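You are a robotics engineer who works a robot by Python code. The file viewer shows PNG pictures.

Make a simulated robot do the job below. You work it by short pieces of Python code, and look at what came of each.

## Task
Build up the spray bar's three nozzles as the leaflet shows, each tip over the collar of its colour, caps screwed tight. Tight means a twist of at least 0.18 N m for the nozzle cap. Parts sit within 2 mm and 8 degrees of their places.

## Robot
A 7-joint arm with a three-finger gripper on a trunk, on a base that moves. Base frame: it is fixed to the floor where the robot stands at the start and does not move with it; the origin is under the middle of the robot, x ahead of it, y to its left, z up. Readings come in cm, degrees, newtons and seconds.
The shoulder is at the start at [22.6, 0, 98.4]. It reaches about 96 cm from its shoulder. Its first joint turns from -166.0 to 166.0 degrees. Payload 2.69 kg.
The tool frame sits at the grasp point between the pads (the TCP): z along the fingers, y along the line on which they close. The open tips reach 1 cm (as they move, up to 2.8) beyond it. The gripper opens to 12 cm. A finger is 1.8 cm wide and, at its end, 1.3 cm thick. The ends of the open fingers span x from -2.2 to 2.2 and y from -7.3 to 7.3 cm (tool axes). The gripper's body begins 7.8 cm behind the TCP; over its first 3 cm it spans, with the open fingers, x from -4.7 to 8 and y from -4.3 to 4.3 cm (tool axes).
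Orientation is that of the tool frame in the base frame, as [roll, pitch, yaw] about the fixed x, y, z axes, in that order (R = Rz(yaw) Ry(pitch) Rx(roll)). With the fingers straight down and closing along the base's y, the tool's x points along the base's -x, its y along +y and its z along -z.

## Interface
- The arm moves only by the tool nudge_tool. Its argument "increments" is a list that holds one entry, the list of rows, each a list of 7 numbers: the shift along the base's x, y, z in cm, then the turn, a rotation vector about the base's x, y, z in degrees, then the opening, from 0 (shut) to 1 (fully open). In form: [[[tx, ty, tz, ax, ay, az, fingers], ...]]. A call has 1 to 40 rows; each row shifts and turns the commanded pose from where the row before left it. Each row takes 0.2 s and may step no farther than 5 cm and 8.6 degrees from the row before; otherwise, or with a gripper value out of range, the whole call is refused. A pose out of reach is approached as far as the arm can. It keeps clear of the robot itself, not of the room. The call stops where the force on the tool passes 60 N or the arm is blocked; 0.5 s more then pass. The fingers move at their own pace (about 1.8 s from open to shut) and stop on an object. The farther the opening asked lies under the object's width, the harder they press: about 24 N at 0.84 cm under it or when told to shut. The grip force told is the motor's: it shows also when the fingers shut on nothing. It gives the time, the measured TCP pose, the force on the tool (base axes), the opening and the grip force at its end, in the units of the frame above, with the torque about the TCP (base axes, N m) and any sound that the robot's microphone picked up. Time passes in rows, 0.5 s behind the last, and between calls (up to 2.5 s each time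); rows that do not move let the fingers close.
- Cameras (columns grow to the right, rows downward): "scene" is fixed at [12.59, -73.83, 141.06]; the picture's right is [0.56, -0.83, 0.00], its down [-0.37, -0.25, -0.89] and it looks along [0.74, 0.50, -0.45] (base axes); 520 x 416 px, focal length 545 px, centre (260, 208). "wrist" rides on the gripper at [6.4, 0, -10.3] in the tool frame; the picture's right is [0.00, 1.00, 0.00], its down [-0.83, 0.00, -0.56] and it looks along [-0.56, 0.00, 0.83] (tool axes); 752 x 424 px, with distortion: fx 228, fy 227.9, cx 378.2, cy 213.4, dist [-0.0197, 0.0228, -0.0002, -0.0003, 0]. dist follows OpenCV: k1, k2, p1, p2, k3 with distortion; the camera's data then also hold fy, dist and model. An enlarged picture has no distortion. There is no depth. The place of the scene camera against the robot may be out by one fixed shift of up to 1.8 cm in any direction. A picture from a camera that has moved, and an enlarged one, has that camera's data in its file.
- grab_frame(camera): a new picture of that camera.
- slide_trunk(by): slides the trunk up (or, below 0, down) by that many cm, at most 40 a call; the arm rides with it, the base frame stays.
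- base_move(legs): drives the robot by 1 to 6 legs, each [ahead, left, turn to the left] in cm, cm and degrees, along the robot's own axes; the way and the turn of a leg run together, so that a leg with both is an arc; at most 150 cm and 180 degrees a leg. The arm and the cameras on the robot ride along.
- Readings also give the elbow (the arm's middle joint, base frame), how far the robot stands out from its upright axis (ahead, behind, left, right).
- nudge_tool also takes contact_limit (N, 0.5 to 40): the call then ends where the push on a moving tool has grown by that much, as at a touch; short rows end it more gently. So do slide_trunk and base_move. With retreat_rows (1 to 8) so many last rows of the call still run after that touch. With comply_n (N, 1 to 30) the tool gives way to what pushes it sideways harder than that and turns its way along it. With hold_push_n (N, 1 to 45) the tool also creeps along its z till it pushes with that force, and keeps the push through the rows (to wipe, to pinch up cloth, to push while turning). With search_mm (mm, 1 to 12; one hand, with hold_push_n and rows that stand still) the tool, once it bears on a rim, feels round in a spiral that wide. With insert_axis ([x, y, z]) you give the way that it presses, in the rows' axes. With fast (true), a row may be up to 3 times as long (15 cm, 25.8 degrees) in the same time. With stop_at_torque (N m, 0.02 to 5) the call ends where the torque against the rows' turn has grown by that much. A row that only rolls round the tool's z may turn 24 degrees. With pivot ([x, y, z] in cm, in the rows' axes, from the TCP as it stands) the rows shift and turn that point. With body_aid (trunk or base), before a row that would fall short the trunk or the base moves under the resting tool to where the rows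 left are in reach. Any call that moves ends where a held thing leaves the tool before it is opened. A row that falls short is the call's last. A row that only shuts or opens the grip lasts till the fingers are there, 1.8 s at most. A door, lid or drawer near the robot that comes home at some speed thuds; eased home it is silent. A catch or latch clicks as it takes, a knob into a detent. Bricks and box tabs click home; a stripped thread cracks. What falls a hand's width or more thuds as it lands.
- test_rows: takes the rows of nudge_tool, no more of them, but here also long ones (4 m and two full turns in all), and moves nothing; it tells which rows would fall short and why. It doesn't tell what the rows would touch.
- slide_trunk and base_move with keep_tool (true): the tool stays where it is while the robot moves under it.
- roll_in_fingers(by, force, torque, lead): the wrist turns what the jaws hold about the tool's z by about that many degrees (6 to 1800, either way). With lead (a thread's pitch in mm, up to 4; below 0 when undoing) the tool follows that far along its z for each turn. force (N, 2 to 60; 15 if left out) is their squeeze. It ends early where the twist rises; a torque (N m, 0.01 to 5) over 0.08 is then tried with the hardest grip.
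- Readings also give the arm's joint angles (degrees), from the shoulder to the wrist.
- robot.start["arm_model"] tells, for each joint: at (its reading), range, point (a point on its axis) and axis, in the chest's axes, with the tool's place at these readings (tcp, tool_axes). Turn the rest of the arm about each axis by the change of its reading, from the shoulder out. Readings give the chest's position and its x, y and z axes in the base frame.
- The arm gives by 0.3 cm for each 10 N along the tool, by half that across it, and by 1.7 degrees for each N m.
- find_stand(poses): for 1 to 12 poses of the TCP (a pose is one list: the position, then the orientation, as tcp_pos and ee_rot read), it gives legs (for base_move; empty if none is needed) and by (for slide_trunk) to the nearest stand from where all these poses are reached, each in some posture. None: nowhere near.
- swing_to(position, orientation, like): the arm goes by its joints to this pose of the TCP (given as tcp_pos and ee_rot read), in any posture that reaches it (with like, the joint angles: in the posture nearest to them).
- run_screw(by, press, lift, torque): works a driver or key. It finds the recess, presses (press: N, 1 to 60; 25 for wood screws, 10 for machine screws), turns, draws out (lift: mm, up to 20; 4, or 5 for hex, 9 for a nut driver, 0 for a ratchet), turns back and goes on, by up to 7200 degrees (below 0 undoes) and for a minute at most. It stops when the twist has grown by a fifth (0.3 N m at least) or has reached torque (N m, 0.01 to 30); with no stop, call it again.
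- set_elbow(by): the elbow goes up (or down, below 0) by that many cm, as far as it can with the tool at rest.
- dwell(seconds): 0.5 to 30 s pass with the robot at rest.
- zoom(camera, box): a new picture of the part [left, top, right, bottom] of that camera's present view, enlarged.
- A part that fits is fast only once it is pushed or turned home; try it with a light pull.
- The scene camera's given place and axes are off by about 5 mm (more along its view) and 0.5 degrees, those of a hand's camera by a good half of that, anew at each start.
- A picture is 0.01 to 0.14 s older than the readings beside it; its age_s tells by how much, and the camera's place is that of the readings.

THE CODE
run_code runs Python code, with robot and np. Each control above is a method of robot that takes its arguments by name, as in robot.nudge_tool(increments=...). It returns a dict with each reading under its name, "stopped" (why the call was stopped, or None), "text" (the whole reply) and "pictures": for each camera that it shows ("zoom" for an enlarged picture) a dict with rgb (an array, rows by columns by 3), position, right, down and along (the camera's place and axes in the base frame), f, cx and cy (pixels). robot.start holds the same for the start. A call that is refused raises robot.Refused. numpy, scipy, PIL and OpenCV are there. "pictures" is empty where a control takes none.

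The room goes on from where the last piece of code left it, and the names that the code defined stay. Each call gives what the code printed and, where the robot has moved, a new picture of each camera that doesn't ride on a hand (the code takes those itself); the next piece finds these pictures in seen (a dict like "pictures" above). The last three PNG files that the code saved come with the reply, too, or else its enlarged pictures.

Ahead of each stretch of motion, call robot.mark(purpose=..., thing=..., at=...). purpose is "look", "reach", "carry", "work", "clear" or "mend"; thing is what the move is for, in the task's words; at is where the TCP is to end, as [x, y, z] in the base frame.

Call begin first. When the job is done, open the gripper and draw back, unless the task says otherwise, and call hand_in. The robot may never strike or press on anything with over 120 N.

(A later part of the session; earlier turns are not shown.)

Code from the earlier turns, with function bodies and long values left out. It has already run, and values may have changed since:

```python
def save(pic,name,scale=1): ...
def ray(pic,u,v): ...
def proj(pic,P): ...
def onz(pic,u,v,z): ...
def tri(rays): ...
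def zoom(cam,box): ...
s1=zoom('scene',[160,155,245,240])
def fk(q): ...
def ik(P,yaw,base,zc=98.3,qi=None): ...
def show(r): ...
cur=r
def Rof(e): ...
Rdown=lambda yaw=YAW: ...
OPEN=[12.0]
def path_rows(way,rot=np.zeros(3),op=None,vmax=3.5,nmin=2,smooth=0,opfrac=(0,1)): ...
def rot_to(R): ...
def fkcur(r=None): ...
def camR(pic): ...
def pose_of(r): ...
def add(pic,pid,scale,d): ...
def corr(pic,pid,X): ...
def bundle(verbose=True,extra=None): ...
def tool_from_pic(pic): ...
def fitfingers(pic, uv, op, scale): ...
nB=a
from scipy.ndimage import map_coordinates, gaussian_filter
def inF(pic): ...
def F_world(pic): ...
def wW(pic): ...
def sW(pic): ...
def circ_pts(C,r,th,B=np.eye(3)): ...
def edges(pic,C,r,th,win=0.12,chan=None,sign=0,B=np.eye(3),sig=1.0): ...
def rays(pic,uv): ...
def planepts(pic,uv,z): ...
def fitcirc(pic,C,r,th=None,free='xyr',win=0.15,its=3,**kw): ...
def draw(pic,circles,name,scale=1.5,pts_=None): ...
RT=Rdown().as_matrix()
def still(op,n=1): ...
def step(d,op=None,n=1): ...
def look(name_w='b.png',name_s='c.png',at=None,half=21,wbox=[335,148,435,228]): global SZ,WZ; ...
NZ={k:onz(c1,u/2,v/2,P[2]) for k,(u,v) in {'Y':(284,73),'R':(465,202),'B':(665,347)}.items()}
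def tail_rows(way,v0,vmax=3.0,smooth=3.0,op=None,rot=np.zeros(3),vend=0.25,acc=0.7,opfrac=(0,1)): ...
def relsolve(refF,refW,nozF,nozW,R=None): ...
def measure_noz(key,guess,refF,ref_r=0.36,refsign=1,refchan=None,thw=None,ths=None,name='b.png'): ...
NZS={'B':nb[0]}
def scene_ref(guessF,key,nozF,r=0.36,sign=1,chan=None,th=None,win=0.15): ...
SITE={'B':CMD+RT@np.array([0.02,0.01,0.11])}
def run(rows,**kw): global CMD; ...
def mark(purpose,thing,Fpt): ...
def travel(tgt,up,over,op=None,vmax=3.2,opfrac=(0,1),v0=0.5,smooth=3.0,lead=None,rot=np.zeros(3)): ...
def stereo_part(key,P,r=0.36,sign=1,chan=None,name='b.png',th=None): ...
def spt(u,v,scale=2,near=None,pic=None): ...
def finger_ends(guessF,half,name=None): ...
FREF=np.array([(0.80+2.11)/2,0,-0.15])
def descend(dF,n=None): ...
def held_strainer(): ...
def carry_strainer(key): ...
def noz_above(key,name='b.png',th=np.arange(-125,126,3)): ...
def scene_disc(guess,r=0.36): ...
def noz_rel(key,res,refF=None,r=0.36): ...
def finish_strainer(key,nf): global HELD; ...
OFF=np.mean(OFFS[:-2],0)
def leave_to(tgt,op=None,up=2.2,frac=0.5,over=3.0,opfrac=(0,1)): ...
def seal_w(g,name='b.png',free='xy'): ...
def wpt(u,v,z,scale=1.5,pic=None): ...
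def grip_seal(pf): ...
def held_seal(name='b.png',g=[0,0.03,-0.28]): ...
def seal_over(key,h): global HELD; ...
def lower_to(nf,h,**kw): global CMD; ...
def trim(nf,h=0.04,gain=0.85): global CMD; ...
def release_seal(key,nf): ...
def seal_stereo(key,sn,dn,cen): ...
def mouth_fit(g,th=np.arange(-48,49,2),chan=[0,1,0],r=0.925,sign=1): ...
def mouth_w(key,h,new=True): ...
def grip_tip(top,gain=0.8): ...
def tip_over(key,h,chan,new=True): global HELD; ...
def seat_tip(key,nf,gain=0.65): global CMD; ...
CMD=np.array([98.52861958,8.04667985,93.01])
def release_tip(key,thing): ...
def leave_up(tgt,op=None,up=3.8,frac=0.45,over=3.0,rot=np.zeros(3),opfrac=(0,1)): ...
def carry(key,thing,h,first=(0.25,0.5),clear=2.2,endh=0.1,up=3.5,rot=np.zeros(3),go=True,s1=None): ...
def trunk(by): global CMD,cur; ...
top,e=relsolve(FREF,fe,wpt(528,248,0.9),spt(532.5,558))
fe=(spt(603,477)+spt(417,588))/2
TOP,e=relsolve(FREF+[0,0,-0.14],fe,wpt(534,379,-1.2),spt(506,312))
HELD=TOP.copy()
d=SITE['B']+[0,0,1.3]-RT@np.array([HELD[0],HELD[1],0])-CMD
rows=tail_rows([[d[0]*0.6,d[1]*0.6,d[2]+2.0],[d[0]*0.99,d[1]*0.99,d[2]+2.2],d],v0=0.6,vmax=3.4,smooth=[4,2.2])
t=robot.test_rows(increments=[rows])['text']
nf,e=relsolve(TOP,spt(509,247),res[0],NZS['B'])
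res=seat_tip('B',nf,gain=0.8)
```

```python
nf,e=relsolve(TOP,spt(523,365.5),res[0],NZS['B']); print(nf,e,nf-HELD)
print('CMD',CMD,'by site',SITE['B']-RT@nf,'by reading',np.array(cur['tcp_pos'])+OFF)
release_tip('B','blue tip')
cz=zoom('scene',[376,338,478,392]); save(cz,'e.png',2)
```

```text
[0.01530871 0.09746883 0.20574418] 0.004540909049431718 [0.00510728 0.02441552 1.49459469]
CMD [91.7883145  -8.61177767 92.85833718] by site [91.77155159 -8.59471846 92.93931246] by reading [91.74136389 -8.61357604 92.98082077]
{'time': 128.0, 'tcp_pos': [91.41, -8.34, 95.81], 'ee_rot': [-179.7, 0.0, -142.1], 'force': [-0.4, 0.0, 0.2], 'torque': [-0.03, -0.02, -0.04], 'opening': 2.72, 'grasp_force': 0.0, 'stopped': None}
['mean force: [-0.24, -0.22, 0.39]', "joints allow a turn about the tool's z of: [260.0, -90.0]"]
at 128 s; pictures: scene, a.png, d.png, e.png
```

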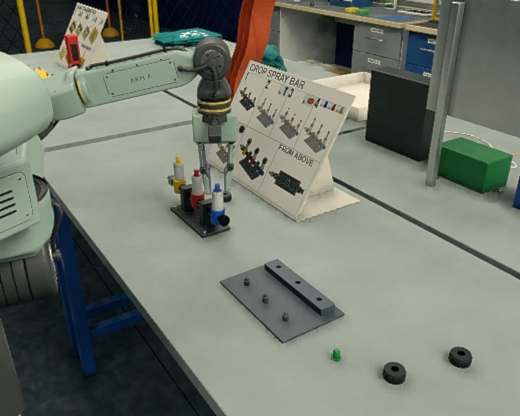

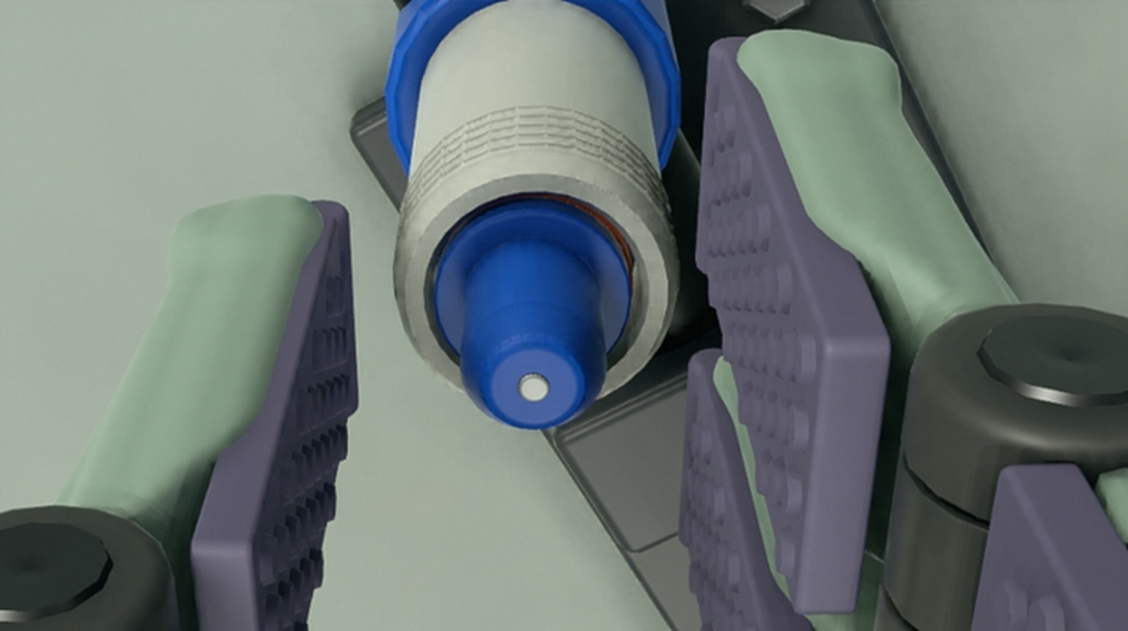

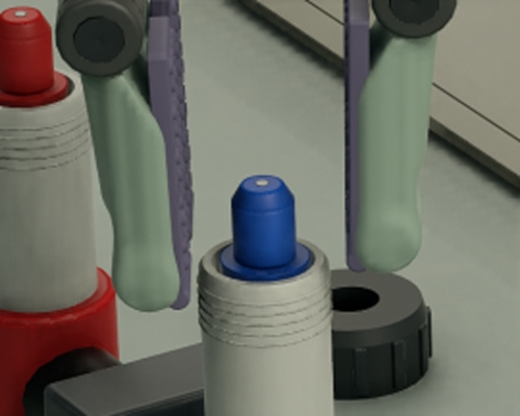

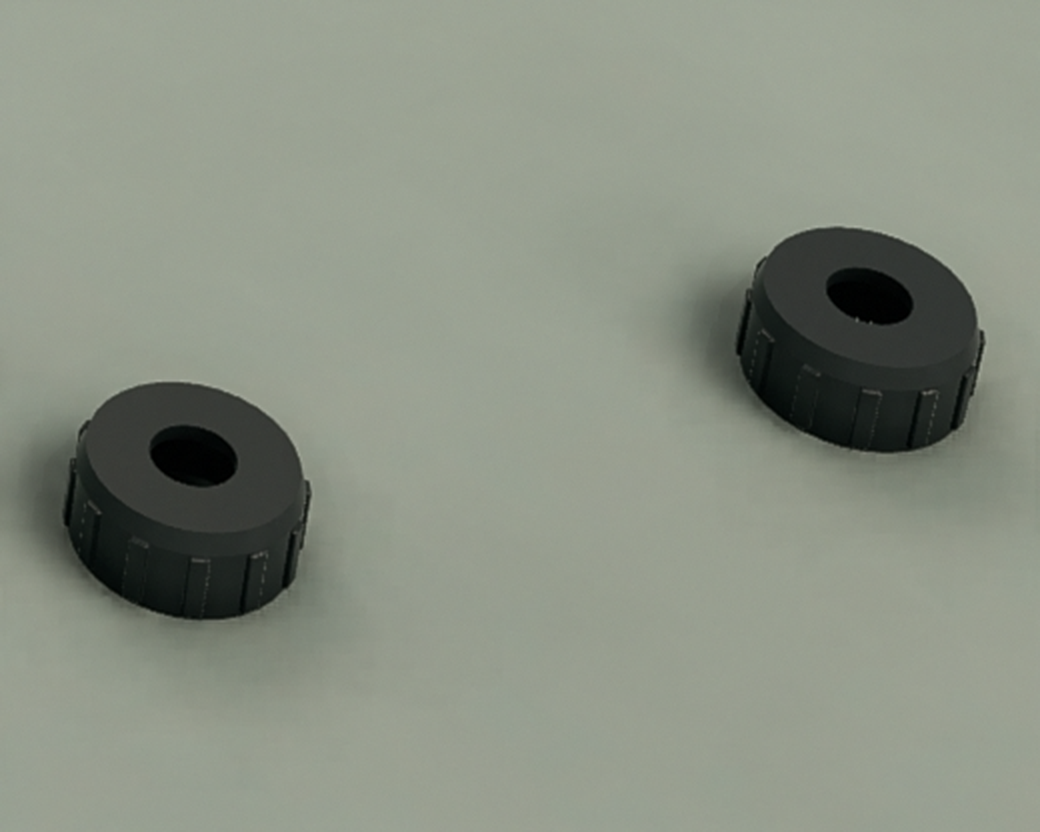

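```python
ZT=81.95
cs=sW(cz); CAP={}
for k,(u,v) in {'c1':(193.5,456),'c2':(870,296)}.items():
    g=onz(cs,u/2,v/2,ZT+1.5)
    h=fitcirc(cs,g,0.65,sign=1,win=0.1); print(k,'hole',h)
    a0=np.degrees(np.arctan2(*(g-cs['position'])[1::-1]))
    t=fitcirc(cs,h[0],1.6,th=a0+np.arange(-70,71,3),sign=1,win=0.2,free='xyr'); print('top',t)
    b_=fitcirc(cs,h[0]-[0,0,1.5],1.7,th=a0+180+np.arange(-70,71,3),sign=1,win=0.25,free='xyr'); print('bottom',b_)
    print('height',h[0][2]-tri([ray(cs,*proj(cs,b_[0])),(h[0],np.array([0,0,1.]))])[0][2])
    CAP[k]=h[0]
c3=zoom('scene',[212,186,242,210]); save(c3,'a.png',1)
print(onz(sW(nB),742/2,383/2,ZT+1.5))
wf=robot.grab_frame(camera='wrist')['pictures']['wrist']; save(wf,'b.png',1.5)
```

```text
c1 hole (array([ 73.99321845, -54.96855873,  83.45      ]), np.float64(0.6083728151746802), np.float64(0.001486853160042878), 90)
top (array([ 73.9972079 , -54.96821067,  83.45      ]), np.float64(1.4902932624311884), np.float64(0.0015054022755387475), 47)
bottom (array([ 73.94097331, -54.98332626,  81.95      ]), np.float64(1.591873492436846), np.float64(0.0017913073789121992), 47)
height 1.5500031473444835
c2 hole (array([ 82.82896838, -61.89767336,  83.45      ]), np.float64(0.6075014335991733), np.float64(0.0019385056696783476), 90)
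top (array([ 82.83076468, -61.89648921,  83.45      ]), np.float64(1.4915438532425767), np.float64(0.0019461409913272831), 47)
bottom (array([ 82.76485432, -61.90770753,  81.95      ]), np.float64(1.5902401375988506), np.float64(0.002132575805584791), 47)
height 1.553718881148626
[106.48946251   1.58044826  83.45      ]
at 128 s; pictures: a.png, b.png
```

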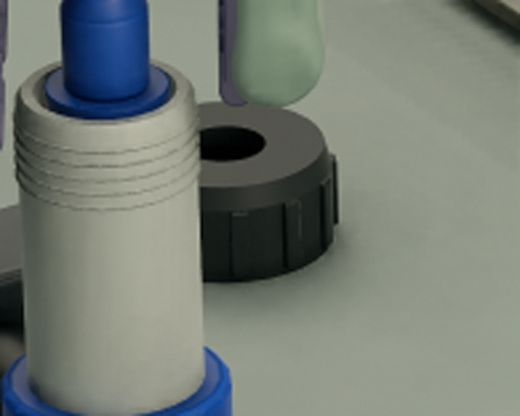

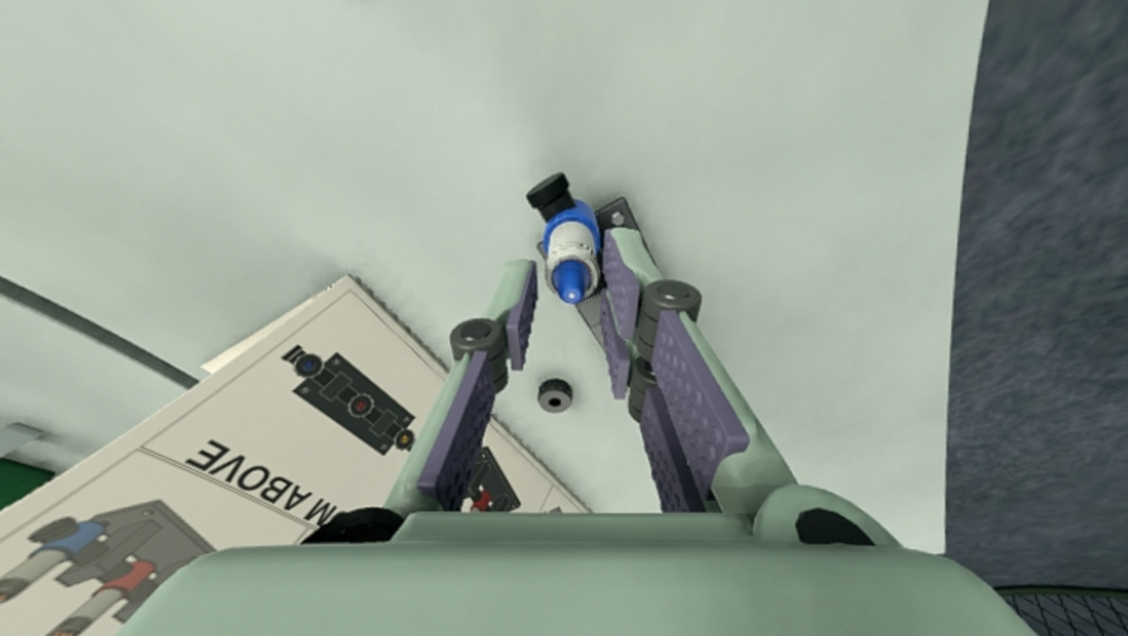

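```python
CAP['c3']=onz(sW(nB),742/2,383/2,ZT+1.55)
print(CAP['c3'], wW(wf)['position'], onz(wW(wf),555/1.5,401.5/1.5,ZT+1.55))
CMD[2]=92.88
tgt=CAP['c3']+[-0.1,-0.25,1.0]
mark('reach','cap',tgt-[0,0,2.25])
d=tgt-CMD
rows=tail_rows([[0,0,3.8],[d[0]*0.6,d[1]*0.6,3.6],[d[0],d[1],-2.0],d],v0=0.5,vmax=3.0,smooth=[1.9,4,3.0],op=4.8,opfrac=(0.12,1))
c=CMD+np.cumsum(np.array(rows)[:,:3],0); print(np.c_[c,np.array(rows)[:,6]*12].round(1))
t=robot.test_rows(increments=[rows])['text']; print(t); assert 'every row' in t
r=run(rows); print(r['joint angles'],r['chest position'])
WC=[315,130,445,235]
look(half=22,wbox=WC)
```

```text
[106.40723766   1.51467044  83.5       ] [ 86.59983864 -12.66545653 106.15626363] [106.45586045   1.40801833  83.5       ]
[[ 91.8  -8.6  93.4   2.7]
 [ 91.8  -8.6  94.5   2.7]
 [ 92.2  -8.3  96.3   4.8]
 [ 94.3  -6.9  96.6   4.8]
 [ 96.7  -5.3  96.6   4.8]
 [ 99.1  -3.6  96.3   4.8]
 [101.4  -2.1  95.3   4.8]
 [103.4  -0.7  93.7   4.8]
 [105.2   0.5  91.7   4.8]
 [106.2   1.2  89.    4.8]
 [106.3   1.3  86.7   4.8]
 [106.3   1.3  85.4   4.8]
 [106.3   1.3  84.7   4.8]
 [106.3   1.3  84.5   4.8]]
every row is in reach
{'time': 131.1, 'tcp_pos': [105.84, 1.58, 87.32], 'ee_rot': [-179.7, 0.0, -142.1], 'force': [-0.2, 0.5, 0.2], 'torque': [-0.01, 0.01, 0.03], 'opening': 4.81, 'grasp_force': 0.1, 'stopped': None}
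["joints allow a turn about the tool's z of: [230.0, -110.0]"]
[-46.4, 97.7, 83.9, 70.7, -95.4, -98.1, -63.2] [35.06, -9.94, 100.31]
at 131 s; pictures: scene, b.png, c.png
```

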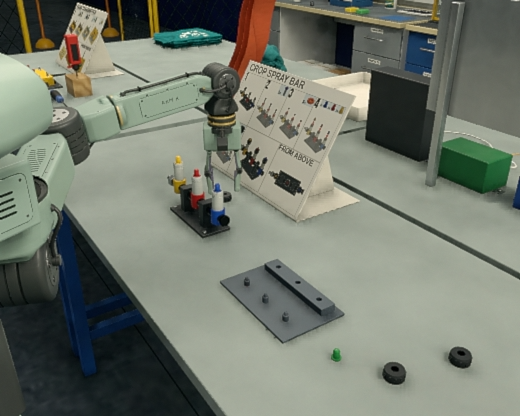

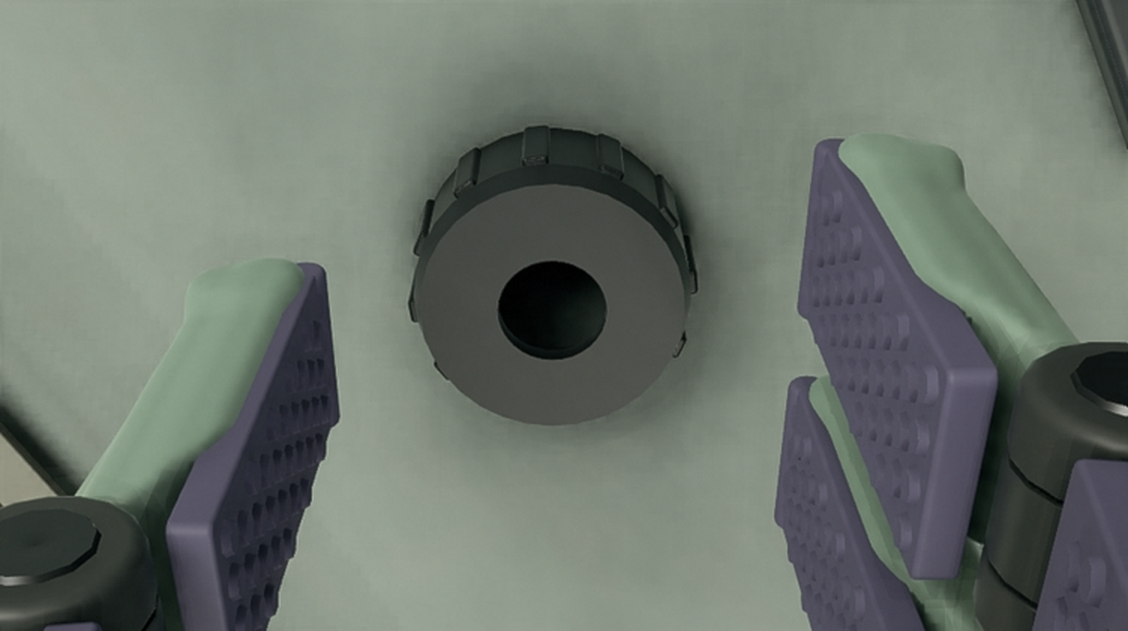

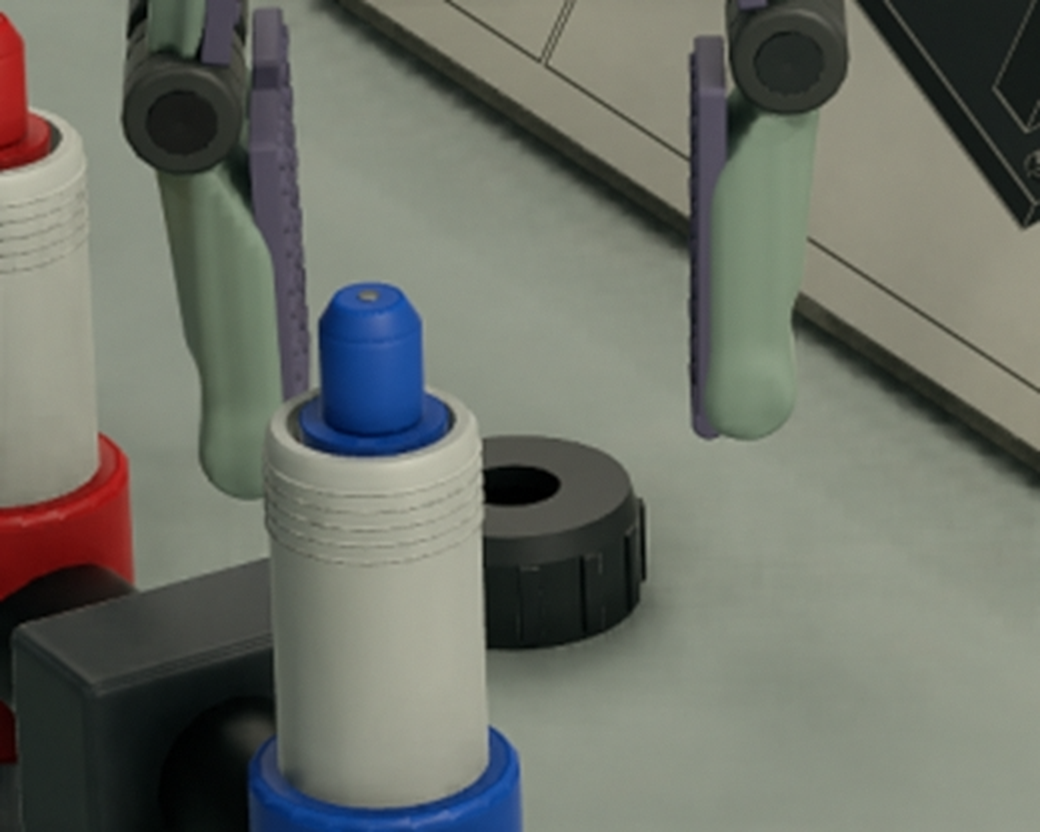

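```python
def cap_w(g,name='b.png',th=np.arange(0,360,4)):
    q=inF(WZ)
    h=mouth_fit(g,th=np.arange(0,360,6),chan=[.33,.33,.33],r=0.61)
    h=fitcirc(q,h[0],0.61,sign=1,win=0.06,free='xyr')
    t=fitcirc(q,h[0],1.5,th=th,sign=0,win=0.05,free='xyr')
    draw(q,[(h[0],h[1]),(t[0],t[1])],name); print('hole',h,'\ntop',t); return h,t
h,t=cap_w(wpt(552,309,1.0))
cs=sW(SZ)
hs=fitcirc(cs,onz(cs,510/2,486/2,83.5),0.608,th=np.r_[np.arange(-150,45,4)],sign=1,win=0.1,free='xy'); print(hs,(proj(cs,hs[0])+.5)*2-.5)
snF=wpt(313,277,-0.15); print(snF)
pf,e=relsolve(snF,spt(707,424),h[0],hs[0]); print(pf,e)
```

```text
hole (array([-0.15310598, -0.12506401,  1.        ]), np.float64(0.6176109682266642), np.float64(0.0008845554803066369), 90) 
top (array([-0.15141134, -0.12577653,  1.        ]), np.float64(1.5071979858945346), np.float64(0.0023106666056840197), 84)
(array([106.39229277,   1.56237977,  83.5       ]), 0.608, np.float64(0.002073514199870785), 49) [511.8326224  485.27658609]
[ 0.79031774 -2.58735013 -0.15      ]
[-0.21006275 -0.11969957  1.11834136] 0.020533808699219946
at 131 s; pictures: b.png
```

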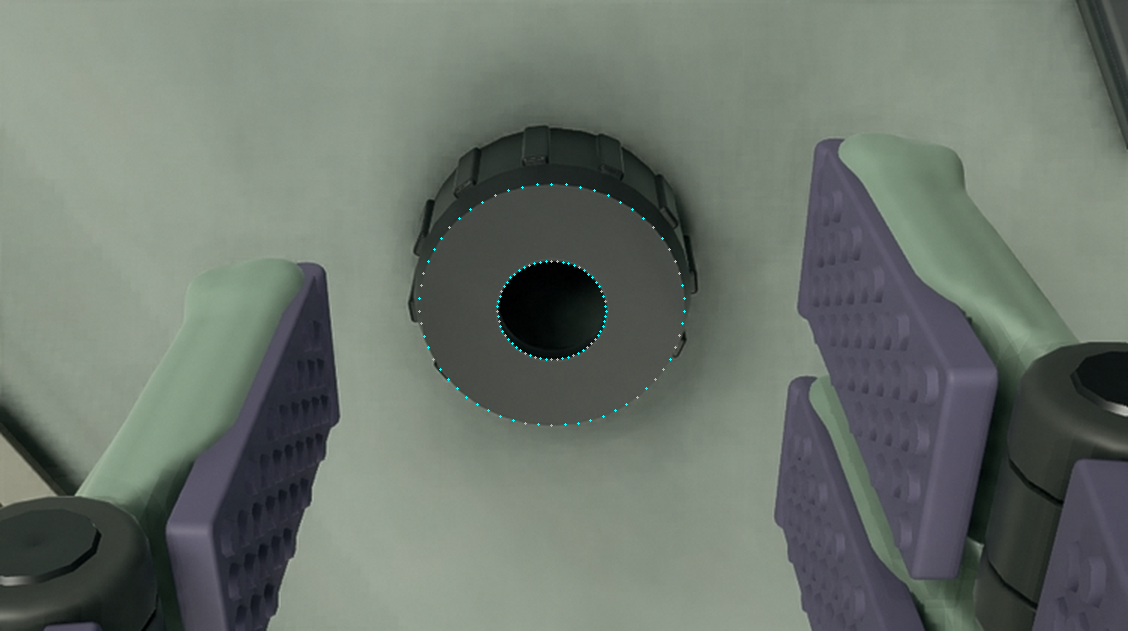

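```python
def grip_cap(pf,gain=0.85):
    global HELD
    dF=pf-[0.0,0.02,-1.25]; dF[:2]*=gain
    d=RT@dF; lat=np.array([d[0],d[1],0]); v=np.array([0,0,d[2]])
    rows=step(lat*0.7+v*0.18)+step(lat*0.3+v*0.3)+step(v*0.27)+step(v*0.17)+step(v*0.08)
    run(rows+still(OPEN[0],1)+still(3.5,1)+still(3.0,1)+still(2.2,1))
    look(half=22,wbox=WC)
    return held_cap()
def held_cap(name='b.png'):
    q=inF(WZ)
    h=mouth_fit([0,0.02,-1.25],th=np.arange(0,360,6),chan=[.33,.33,.33],r=0.622)
    t=fitcirc(q,h[0],1.52,th=np.r_[np.arange(-60,61,3),np.arange(120,241,3)],sign=0,win=0.06,free='xyz')
    draw(q,[(h[0],h[1]),(t[0],t[1])],name); print('hole',h,'\ntop',t); return t[0]
HELD=grip_cap(pf)
```

```text
{'time': 133.5, 'tcp_pos': [106.03, 1.59, 85.13], 'ee_rot': [-179.8, 0.0, -142.1], 'force': [0.0, -0.2, 0.5], 'torque': [0.0, 0.01, 0.02], 'opening': 3.13, 'grasp_force': 21.4, 'stopped': None}
['mean force: [0.01, 0.02, 0.13]', "joints allow a turn about the tool's z of: [230.0, -110.0]"]
hole (array([-0.08004279,  0.03401172, -1.25      ]), 0.622, np.float64(0.009766110153254737), 60) 
top (array([ 0.01493966,  0.02898319, -1.41555126]), 1.52, np.float64(0.0024626400197628184), 82)
at 134 s; pictures: scene, c.png, b.png
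```

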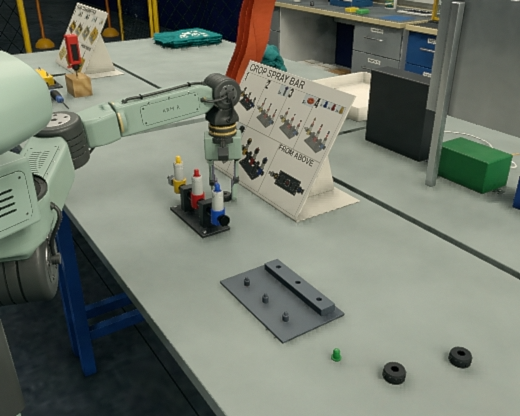

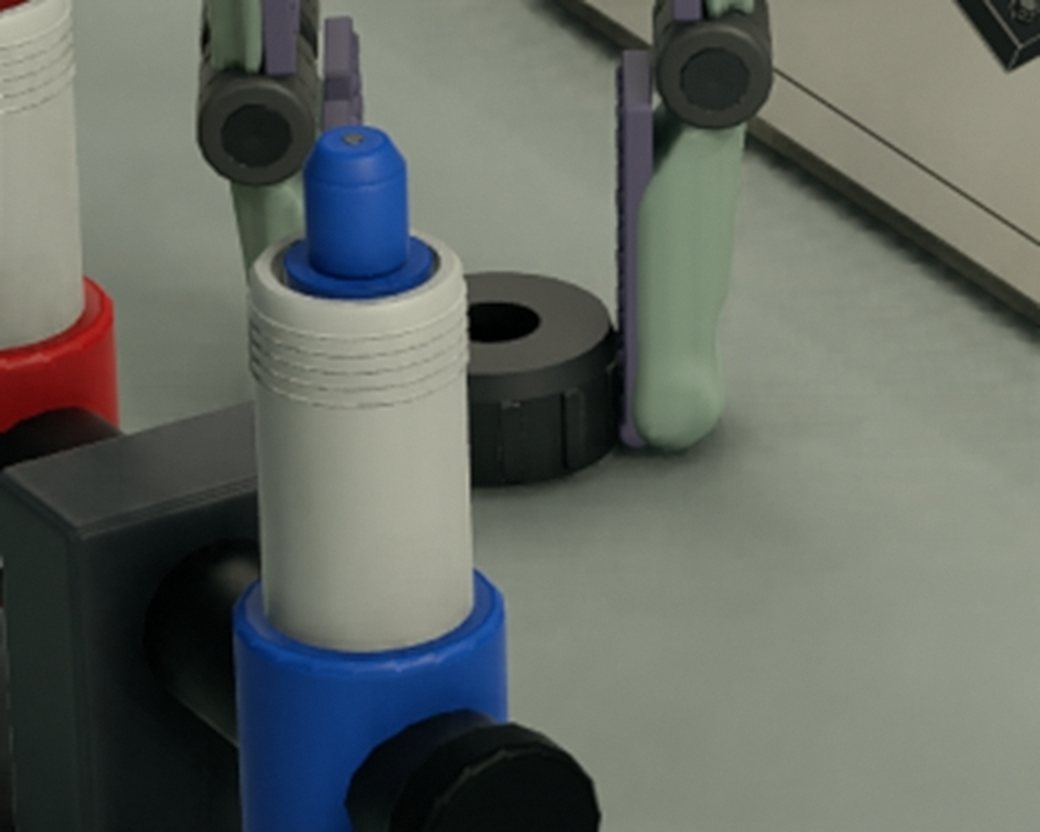

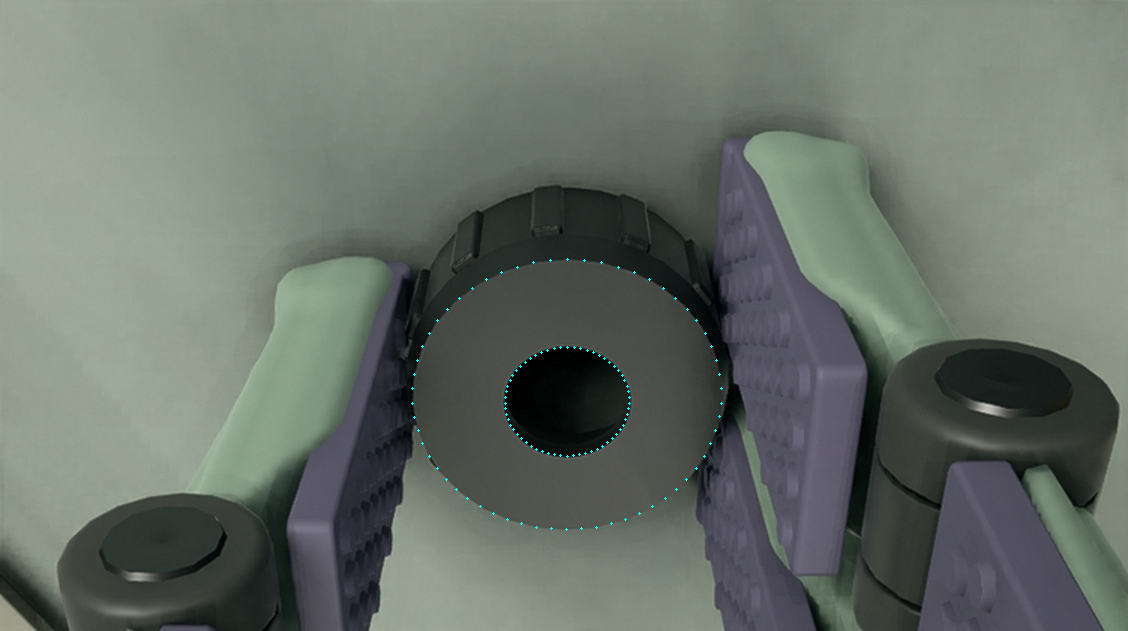

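```python
snF=wpt(400,277,-0.14); print(snF)
pf,e=relsolve(snF,spt(632,433),HELD,spt(492,322)); print('cap top',pf,e)
HELD=pf
mark('carry','cap',SITE['Y']+[0,0,-0.7])
d=SITE['Y']+[0,0,2.7]-RT@np.array([HELD[0],HELD[1],0])-CMD
rows=step([0,0,0.3])+step([0,0,0.7])
d=d-[0,0,1.0]
rows+=tail_rows([[0,0,d[2]+0.2],[d[0]*0.6,d[1]*0.6,d[2]+1.8],[d[0]*0.99,d[1]*0.99,d[2]+1.4],d],v0=1.2,vmax=2.6,smooth=[4,3,1.2])
c=CMD+np.cumsum(np.array(rows)[:,:3],0); print(c.round(1))
t=robot.test_rows(increments=[rows])['text']; print(t); assert 'every row' in t
r=run(rows); print(r['joint angles'],r['chest position'])
WD=[310,105,450,235]
look(at=NZ['Y']+[0,0,1.6],half=20,wbox=WD)
```

```text
[ 0.78562816 -1.69035683 -0.14      ]
cap top [-0.00570678  0.03615626 -1.37924844] 0.024625724430478613
[[106.5   1.3  82.4]
 [106.5   1.3  83.1]
 [106.5   1.3  84.3]
 [106.5   1.3  86.2]
 [106.5   1.3  88.8]
 [106.5   1.3  91.4]
 [106.3   1.5  93.9]
 [105.1   2.5  95.9]
 [103.2   4.1  96.7]
 [101.2   5.8  97.1]
 [ 99.5   7.3  96.9]
 [ 98.6   8.   96.3]
 [ 98.5   8.1  95.7]
 [ 98.5   8.1  95.4]]
every row is in reach
{'time': 136.7, 'tcp_pos': [98.13, 8.36, 98.34], 'ee_rot': [-179.8, 0.0, -142.1], 'force': [-0.4, 0.1, 0.1], 'torque': [0.0, 0.01, 0.01], 'opening': 3.09, 'grasp_force': 20.2, 'stopped': None}
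["joints allow a turn about the tool's z of: [230.0, -120.0]"]
[-60.1, 104.9, 75.3, 78.9, -102.5, -106.8, -60.6] [34.85, -9.97, 100.56]
at 137 s; pictures: scene, b.png, c.png
```

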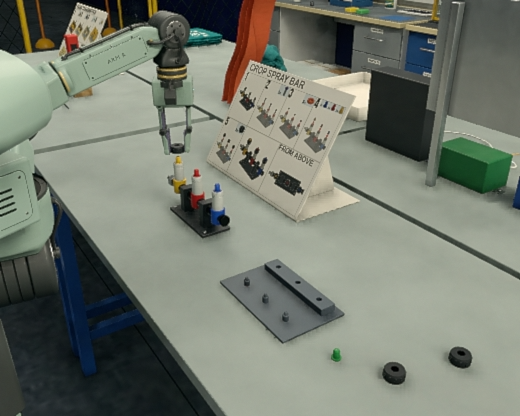

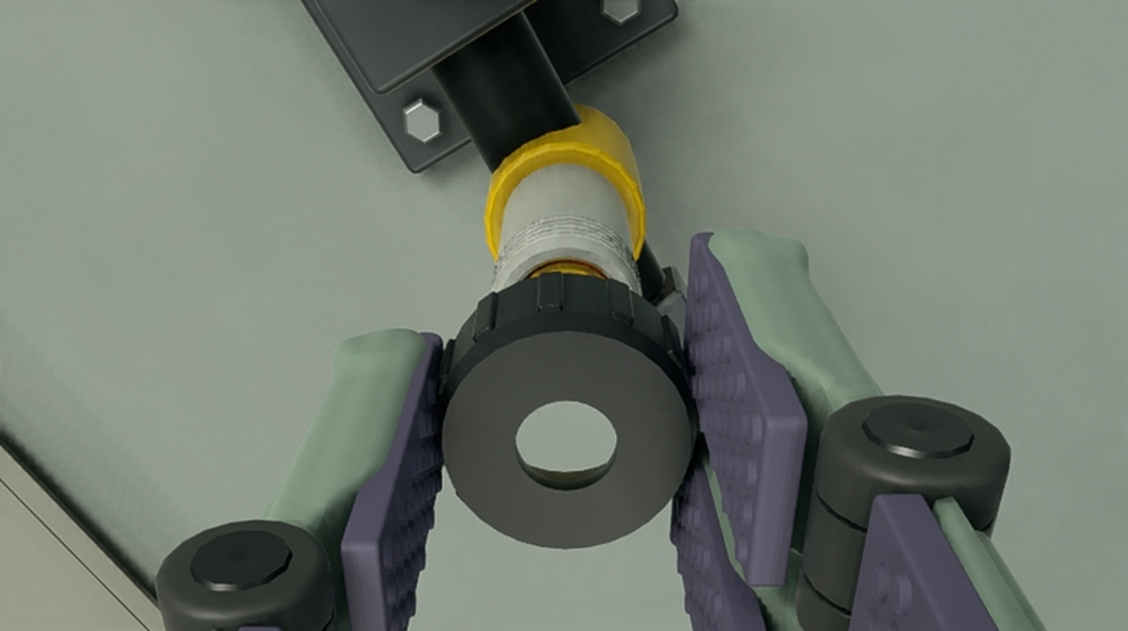

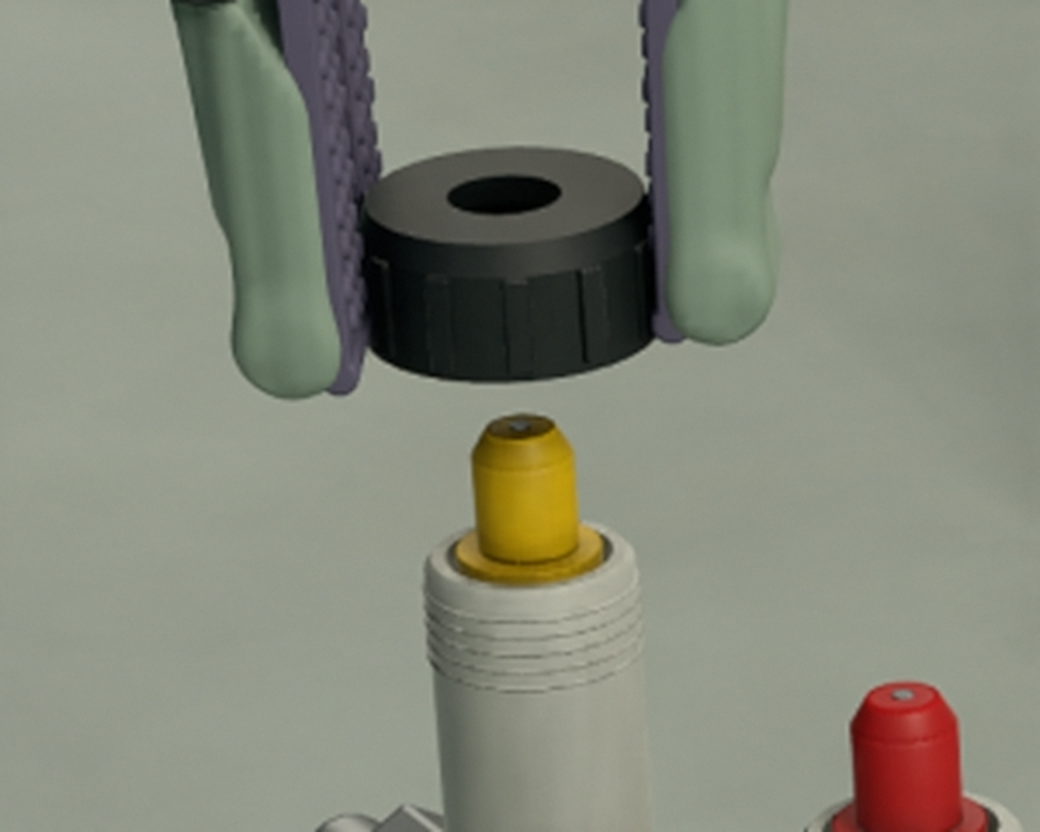

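```python
def cap_over(key,h,chan,mouth=True):
    global WZ,HELD,JD
    WZ=zoom('wrist',[330,125,430,232]); q=inF(WZ); cs=sW(SZ)
    t=fitcirc(q,HELD,1.52,th=np.r_[np.arange(-60,61,3),np.arange(120,241,3)],sign=0,win=0.06,free='xy'); HELD=t[0]; print('cap',HELD.round(3),round(t[2],4))
    g=[HELD[0],HELD[1],h]; cir=[(HELD,1.52)]
    j=mouth_fit([g[0],g[1],h+JD],th=np.arange(-70,71,3),chan=chan,r=1.13,sign=-1); print('junction',j); cir.append((j[0],1.13))
    m=None
    if mouth:
        m=mouth_fit([j[0][0],j[0][1],h],th=np.arange(-34,35,2),chan=[0,0,1]); print('mouth',m); cir.append((m[0],0.925))
    draw(q,cir,'b.png',1.5)
    hs=scene_disc(NZS[key]+RT@(HELD-[j[0][0],j[0][1],h]),0.608); print('scene hole px',((proj(cs,hs[0])+.5)*2-.5).round(1))
    draw(cs,[(hs[0],0.608),(NZS[key],0.91),(NZS[key]-[0,0,JD],1.13)],'c.png',2)
    nj,e=relsolve(HELD,hs[0],j[0],NZS[key]-[0,0,JD]); nj=nj-[0,0,JD]; print('by junction',nj.round(3),round(e,3),'err',(nj-HELD).round(3))
    if mouth:
        nm,e=relsolve(HELD,hs[0],m[0],NZS[key]); print('by mouth',nm.round(3),round(e,3),'err',(nm-HELD).round(3)); return nm,nj
    return nj
# depth of the collar's top under the rim, from the first scene enlargement
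c1=sW(s1)
for k,ch in (('Y',[0,0,1]),('R',[0,1,1]),('B',[1,0,0])):
    a0=np.degrees(np.arctan2(*(NZS[k]-c1['position'])[1::-1]))
    j=fitcirc(c1,NZS[k]-[0,0,4.2],1.12,th=a0+180+np.arange(-65,66,3),sign=-1,chan=ch,win=0.6,free='xyr')
    print(k,j,tri([ray(c1,*proj(c1,j[0])),(NZS[k],np.array([0,0,1.]))])[0]-NZS[k])
```

```text
Y (array([98.87780288,  8.96546864, 88.35157559]), np.float64(1.2212414144636674), np.float64(0.0018374907059575118), 39) [-1.08321807e-03  1.13097630e-03 -4.08594444e+00]
R (array([95.41486704,  0.41849836, 88.35157559]), np.float64(1.132930517678215), np.float64(0.0033623946404041094), 44) [ 0.00587922 -0.00657681 -4.13777767]
B (array([92.0037221 , -8.05118706, 88.35157559]), np.float64(1.108809087476819), np.float64(0.0038054130592145574), 44) [ 0.00839137 -0.01017265 -4.15003233]
at 137 s; pictures: none, as the robot has not moved
```

```python
JD=4.15
nm,nj=cap_over('Y',2.7,[0,0,1])
```

```text
cap [-0.002  0.029 -1.379] 0.0026
junction (array([0.03685879, 0.06174829, 6.85      ]), 1.13, np.float64(0.0038509715967793845), 47)
mouth (array([-0.01625103,  0.05559701,  2.7       ]), 0.925, np.float64(0.0018644819872770668), 35)
scene hole px [503.6 194.6]
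by junction [-0.005  0.057  2.823] 0.021 err [-2.000e-03  2.800e-02  4.202e+00]
by mouth [-0.079  0.054  2.849] 0.011 err [-0.077  0.025  4.228]
at 137 s; pictures: b.png, c.png
```

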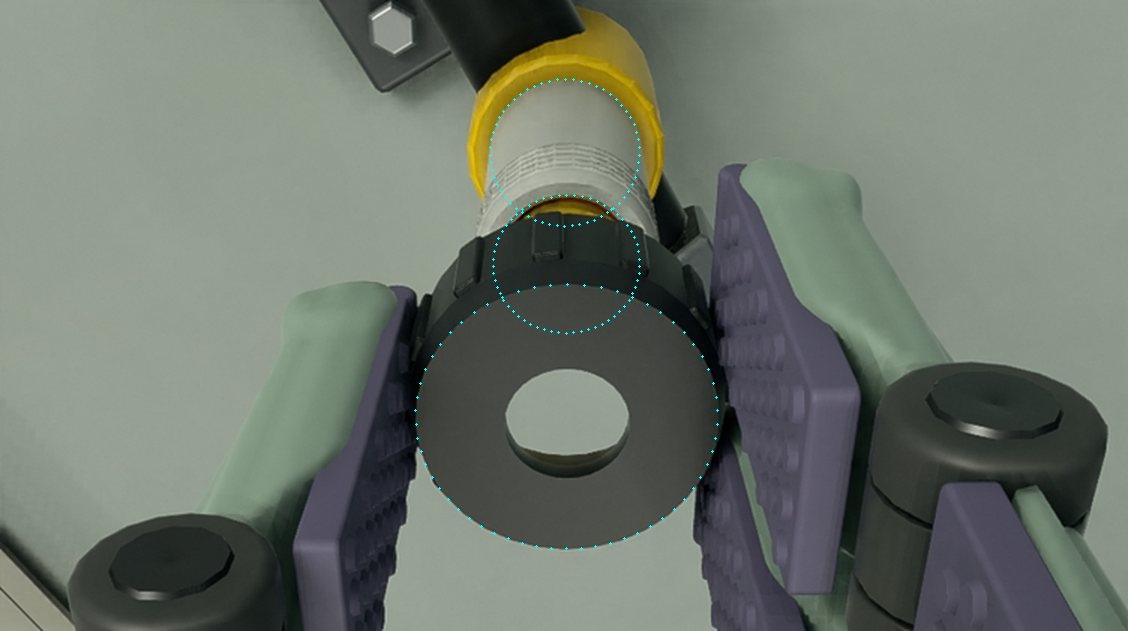

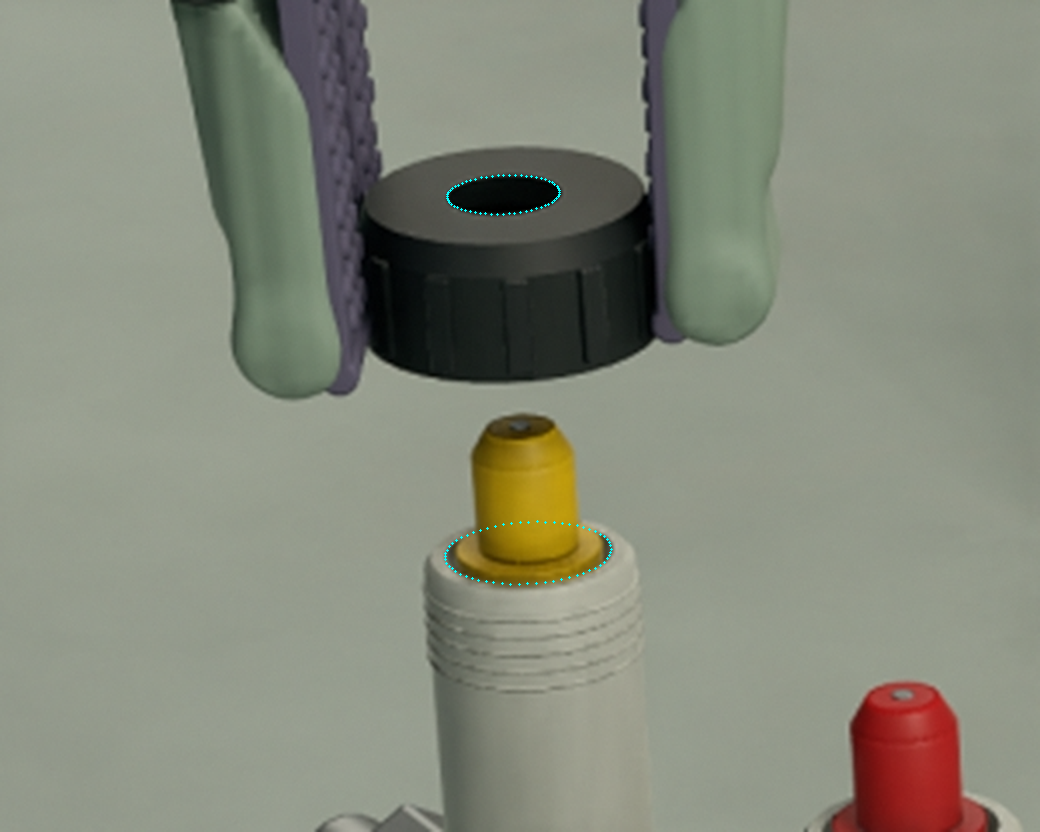

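```python
def set_cap(key,nf,gain=0.7,extra=1.35):
    global CMD
    gap=nf[2]-(HELD[2]+1.55)
    lat=RT@np.array([(nf[0]-HELD[0])*gain,(nf[1]-HELD[1])*gain,0]); print('gap',gap,lat)
    g1=gap-0.3
    rows=step(lat*0.6+[0,0,-g1*0.14])+step(lat*0.4+[0,0,-g1*0.2])+step([0,0,-g1*0.2])+step([0,0,-g1*0.18])+step([0,0,-g1*0.16])+step([0,0,-g1*0.12])
    rows+=step([0,0,-(0.3+extra)],n=int(np.ceil((0.3+extra)/0.16)))
    r=run(rows,contact_limit=4)
    look(at=NZ[key]+[0,0,0.6],half=20,wbox=WD)
    return r
def cap_height(key):
    cs=sW(SZ); g=NZS[key]+[0,0,0.5]
    # cap's top face, far edge and bottom edge, along the nozzle's axis
    im=gaussian_filter(np.asarray(SZ['rgb'],float).mean(2),1.0)
    a0=np.degrees(np.arctan2(*(g-cs['position'])[1::-1])); th=np.radians(a0+180+np.arange(-35,36,3))
    zs=np.arange(-1.8,1.0,0.005); v=[map_coordinates(im,proj(cs,circ_pts(NZS[key]+[0,0,z],1.6,th)).T[::-1],order=1).mean() for z in zs]
    dv=np.gradient(v); i=np.argmin(dv); print('cap bottom under the rim',round(-zs[i],3)); return zs[i]
nf=(2*nm+nj)/3
r=set_cap('Y',nf)
cap_height('Y')
```

```text
gap 2.669649444027286 [1.76106452e-02 3.65927805e-02 2.20354480e-18]
{'time': 140.0, 'tcp_pos': [98.05, 8.4, 95.21], 'ee_rot': [-179.7, 0.0, -142.1], 'force': [0.3, -0.6, -0.8], 'torque': [0.01, -0.05, -0.02], 'opening': 3.09, 'grasp_force': 20.1, 'stopped': "stopped in row 14: the force on the tool changed by as much as was asked; the commanded pose now lies on the row's line, as far along as the tool got"}
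["joints allow a turn about the tool's z of: [230.0, -120.0]", "stopped in row 14: the force on the tool changed by as much as was asked; the commanded pose now lies on the row's line, as far along as the tool got"]
cap bottom under the rim 0.545
at 140 s; pictures: scene, b.png, c.png
```

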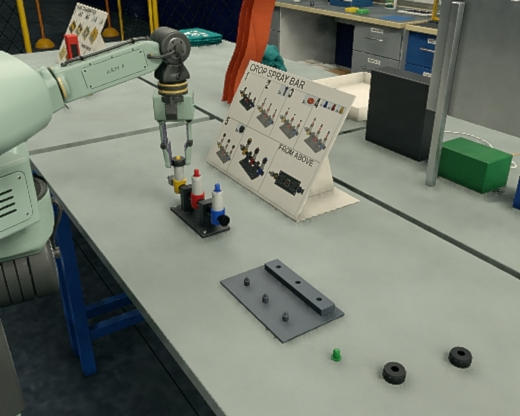

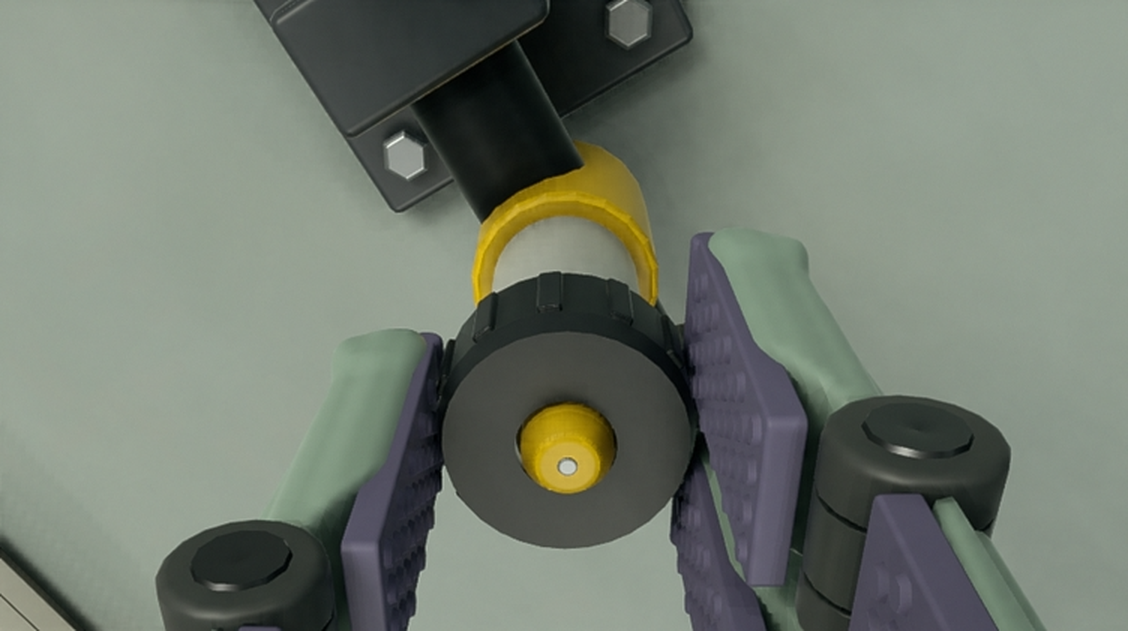

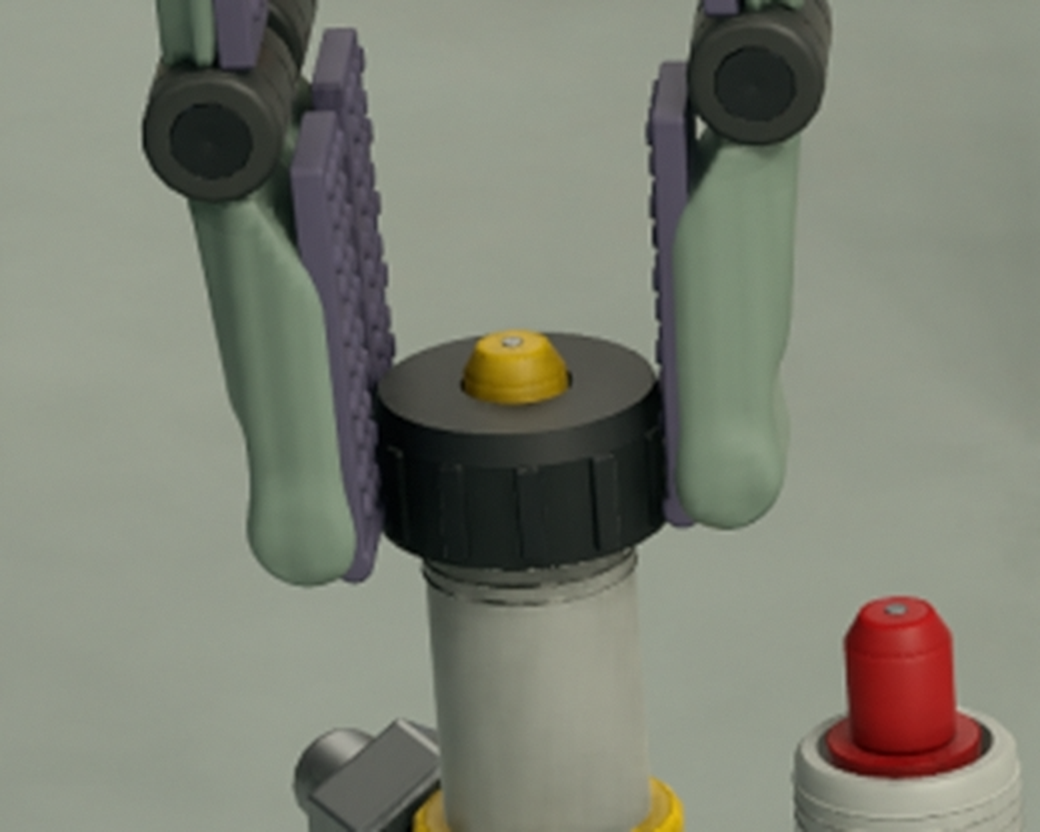

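```python
def roll_rows(total,rate=20,ramp=(8,15),op=None):
    """clockwise from above for total>0"""
    if op is not None: OPEN[0]=op
    n=0
    while True:
        v=np.array(list(ramp)+[rate]*n+list(ramp[::-1]),float)
        if v.sum()>=abs(total): break
        n+=1
    v*=abs(total)/v.sum()
    return [[0.,0,0,0,0,float(-np.sign(total)*a),OPEN[0]/12] for a in v]
robot.mark(purpose='work',thing='cap',at=[cur['tcp_pos'][0],cur['tcp_pos'][1],cur['tcp_pos'][2]-0.3])
rows=still(2.2,2)+roll_rows(220)
print(len(rows),robot.test_rows(increments=[rows])['text'])
z0=cur['tcp_pos'][2]
r=run(rows,hold_push_n=4,stop_at_torque=0.2); print(r['joint angles'])
look(at=NZ['Y']+[0,0,0.6],half=20,wbox=WD); cap_height('Y')
```

```text
15 every row is in reach
{'time': 143.4, 'tcp_pos': [98.01, 8.51, 95.07], 'ee_rot': [-179.8, 0.0, -2.0], 'force': [-0.7, 2.2, 4.7], 'torque': [-0.04, 0.05, 0.03], 'opening': 3.09, 'grasp_force': 20.0, 'stopped': None}
["joints allow a turn about the tool's z of: [10.0, -330.0]"]
[-57.8, 93.1, 66.1, 81.8, -89.6, -114.2, 157.7]
cap bottom under the rim 0.72
at 143 s; pictures: scene, b.png, c.png
```

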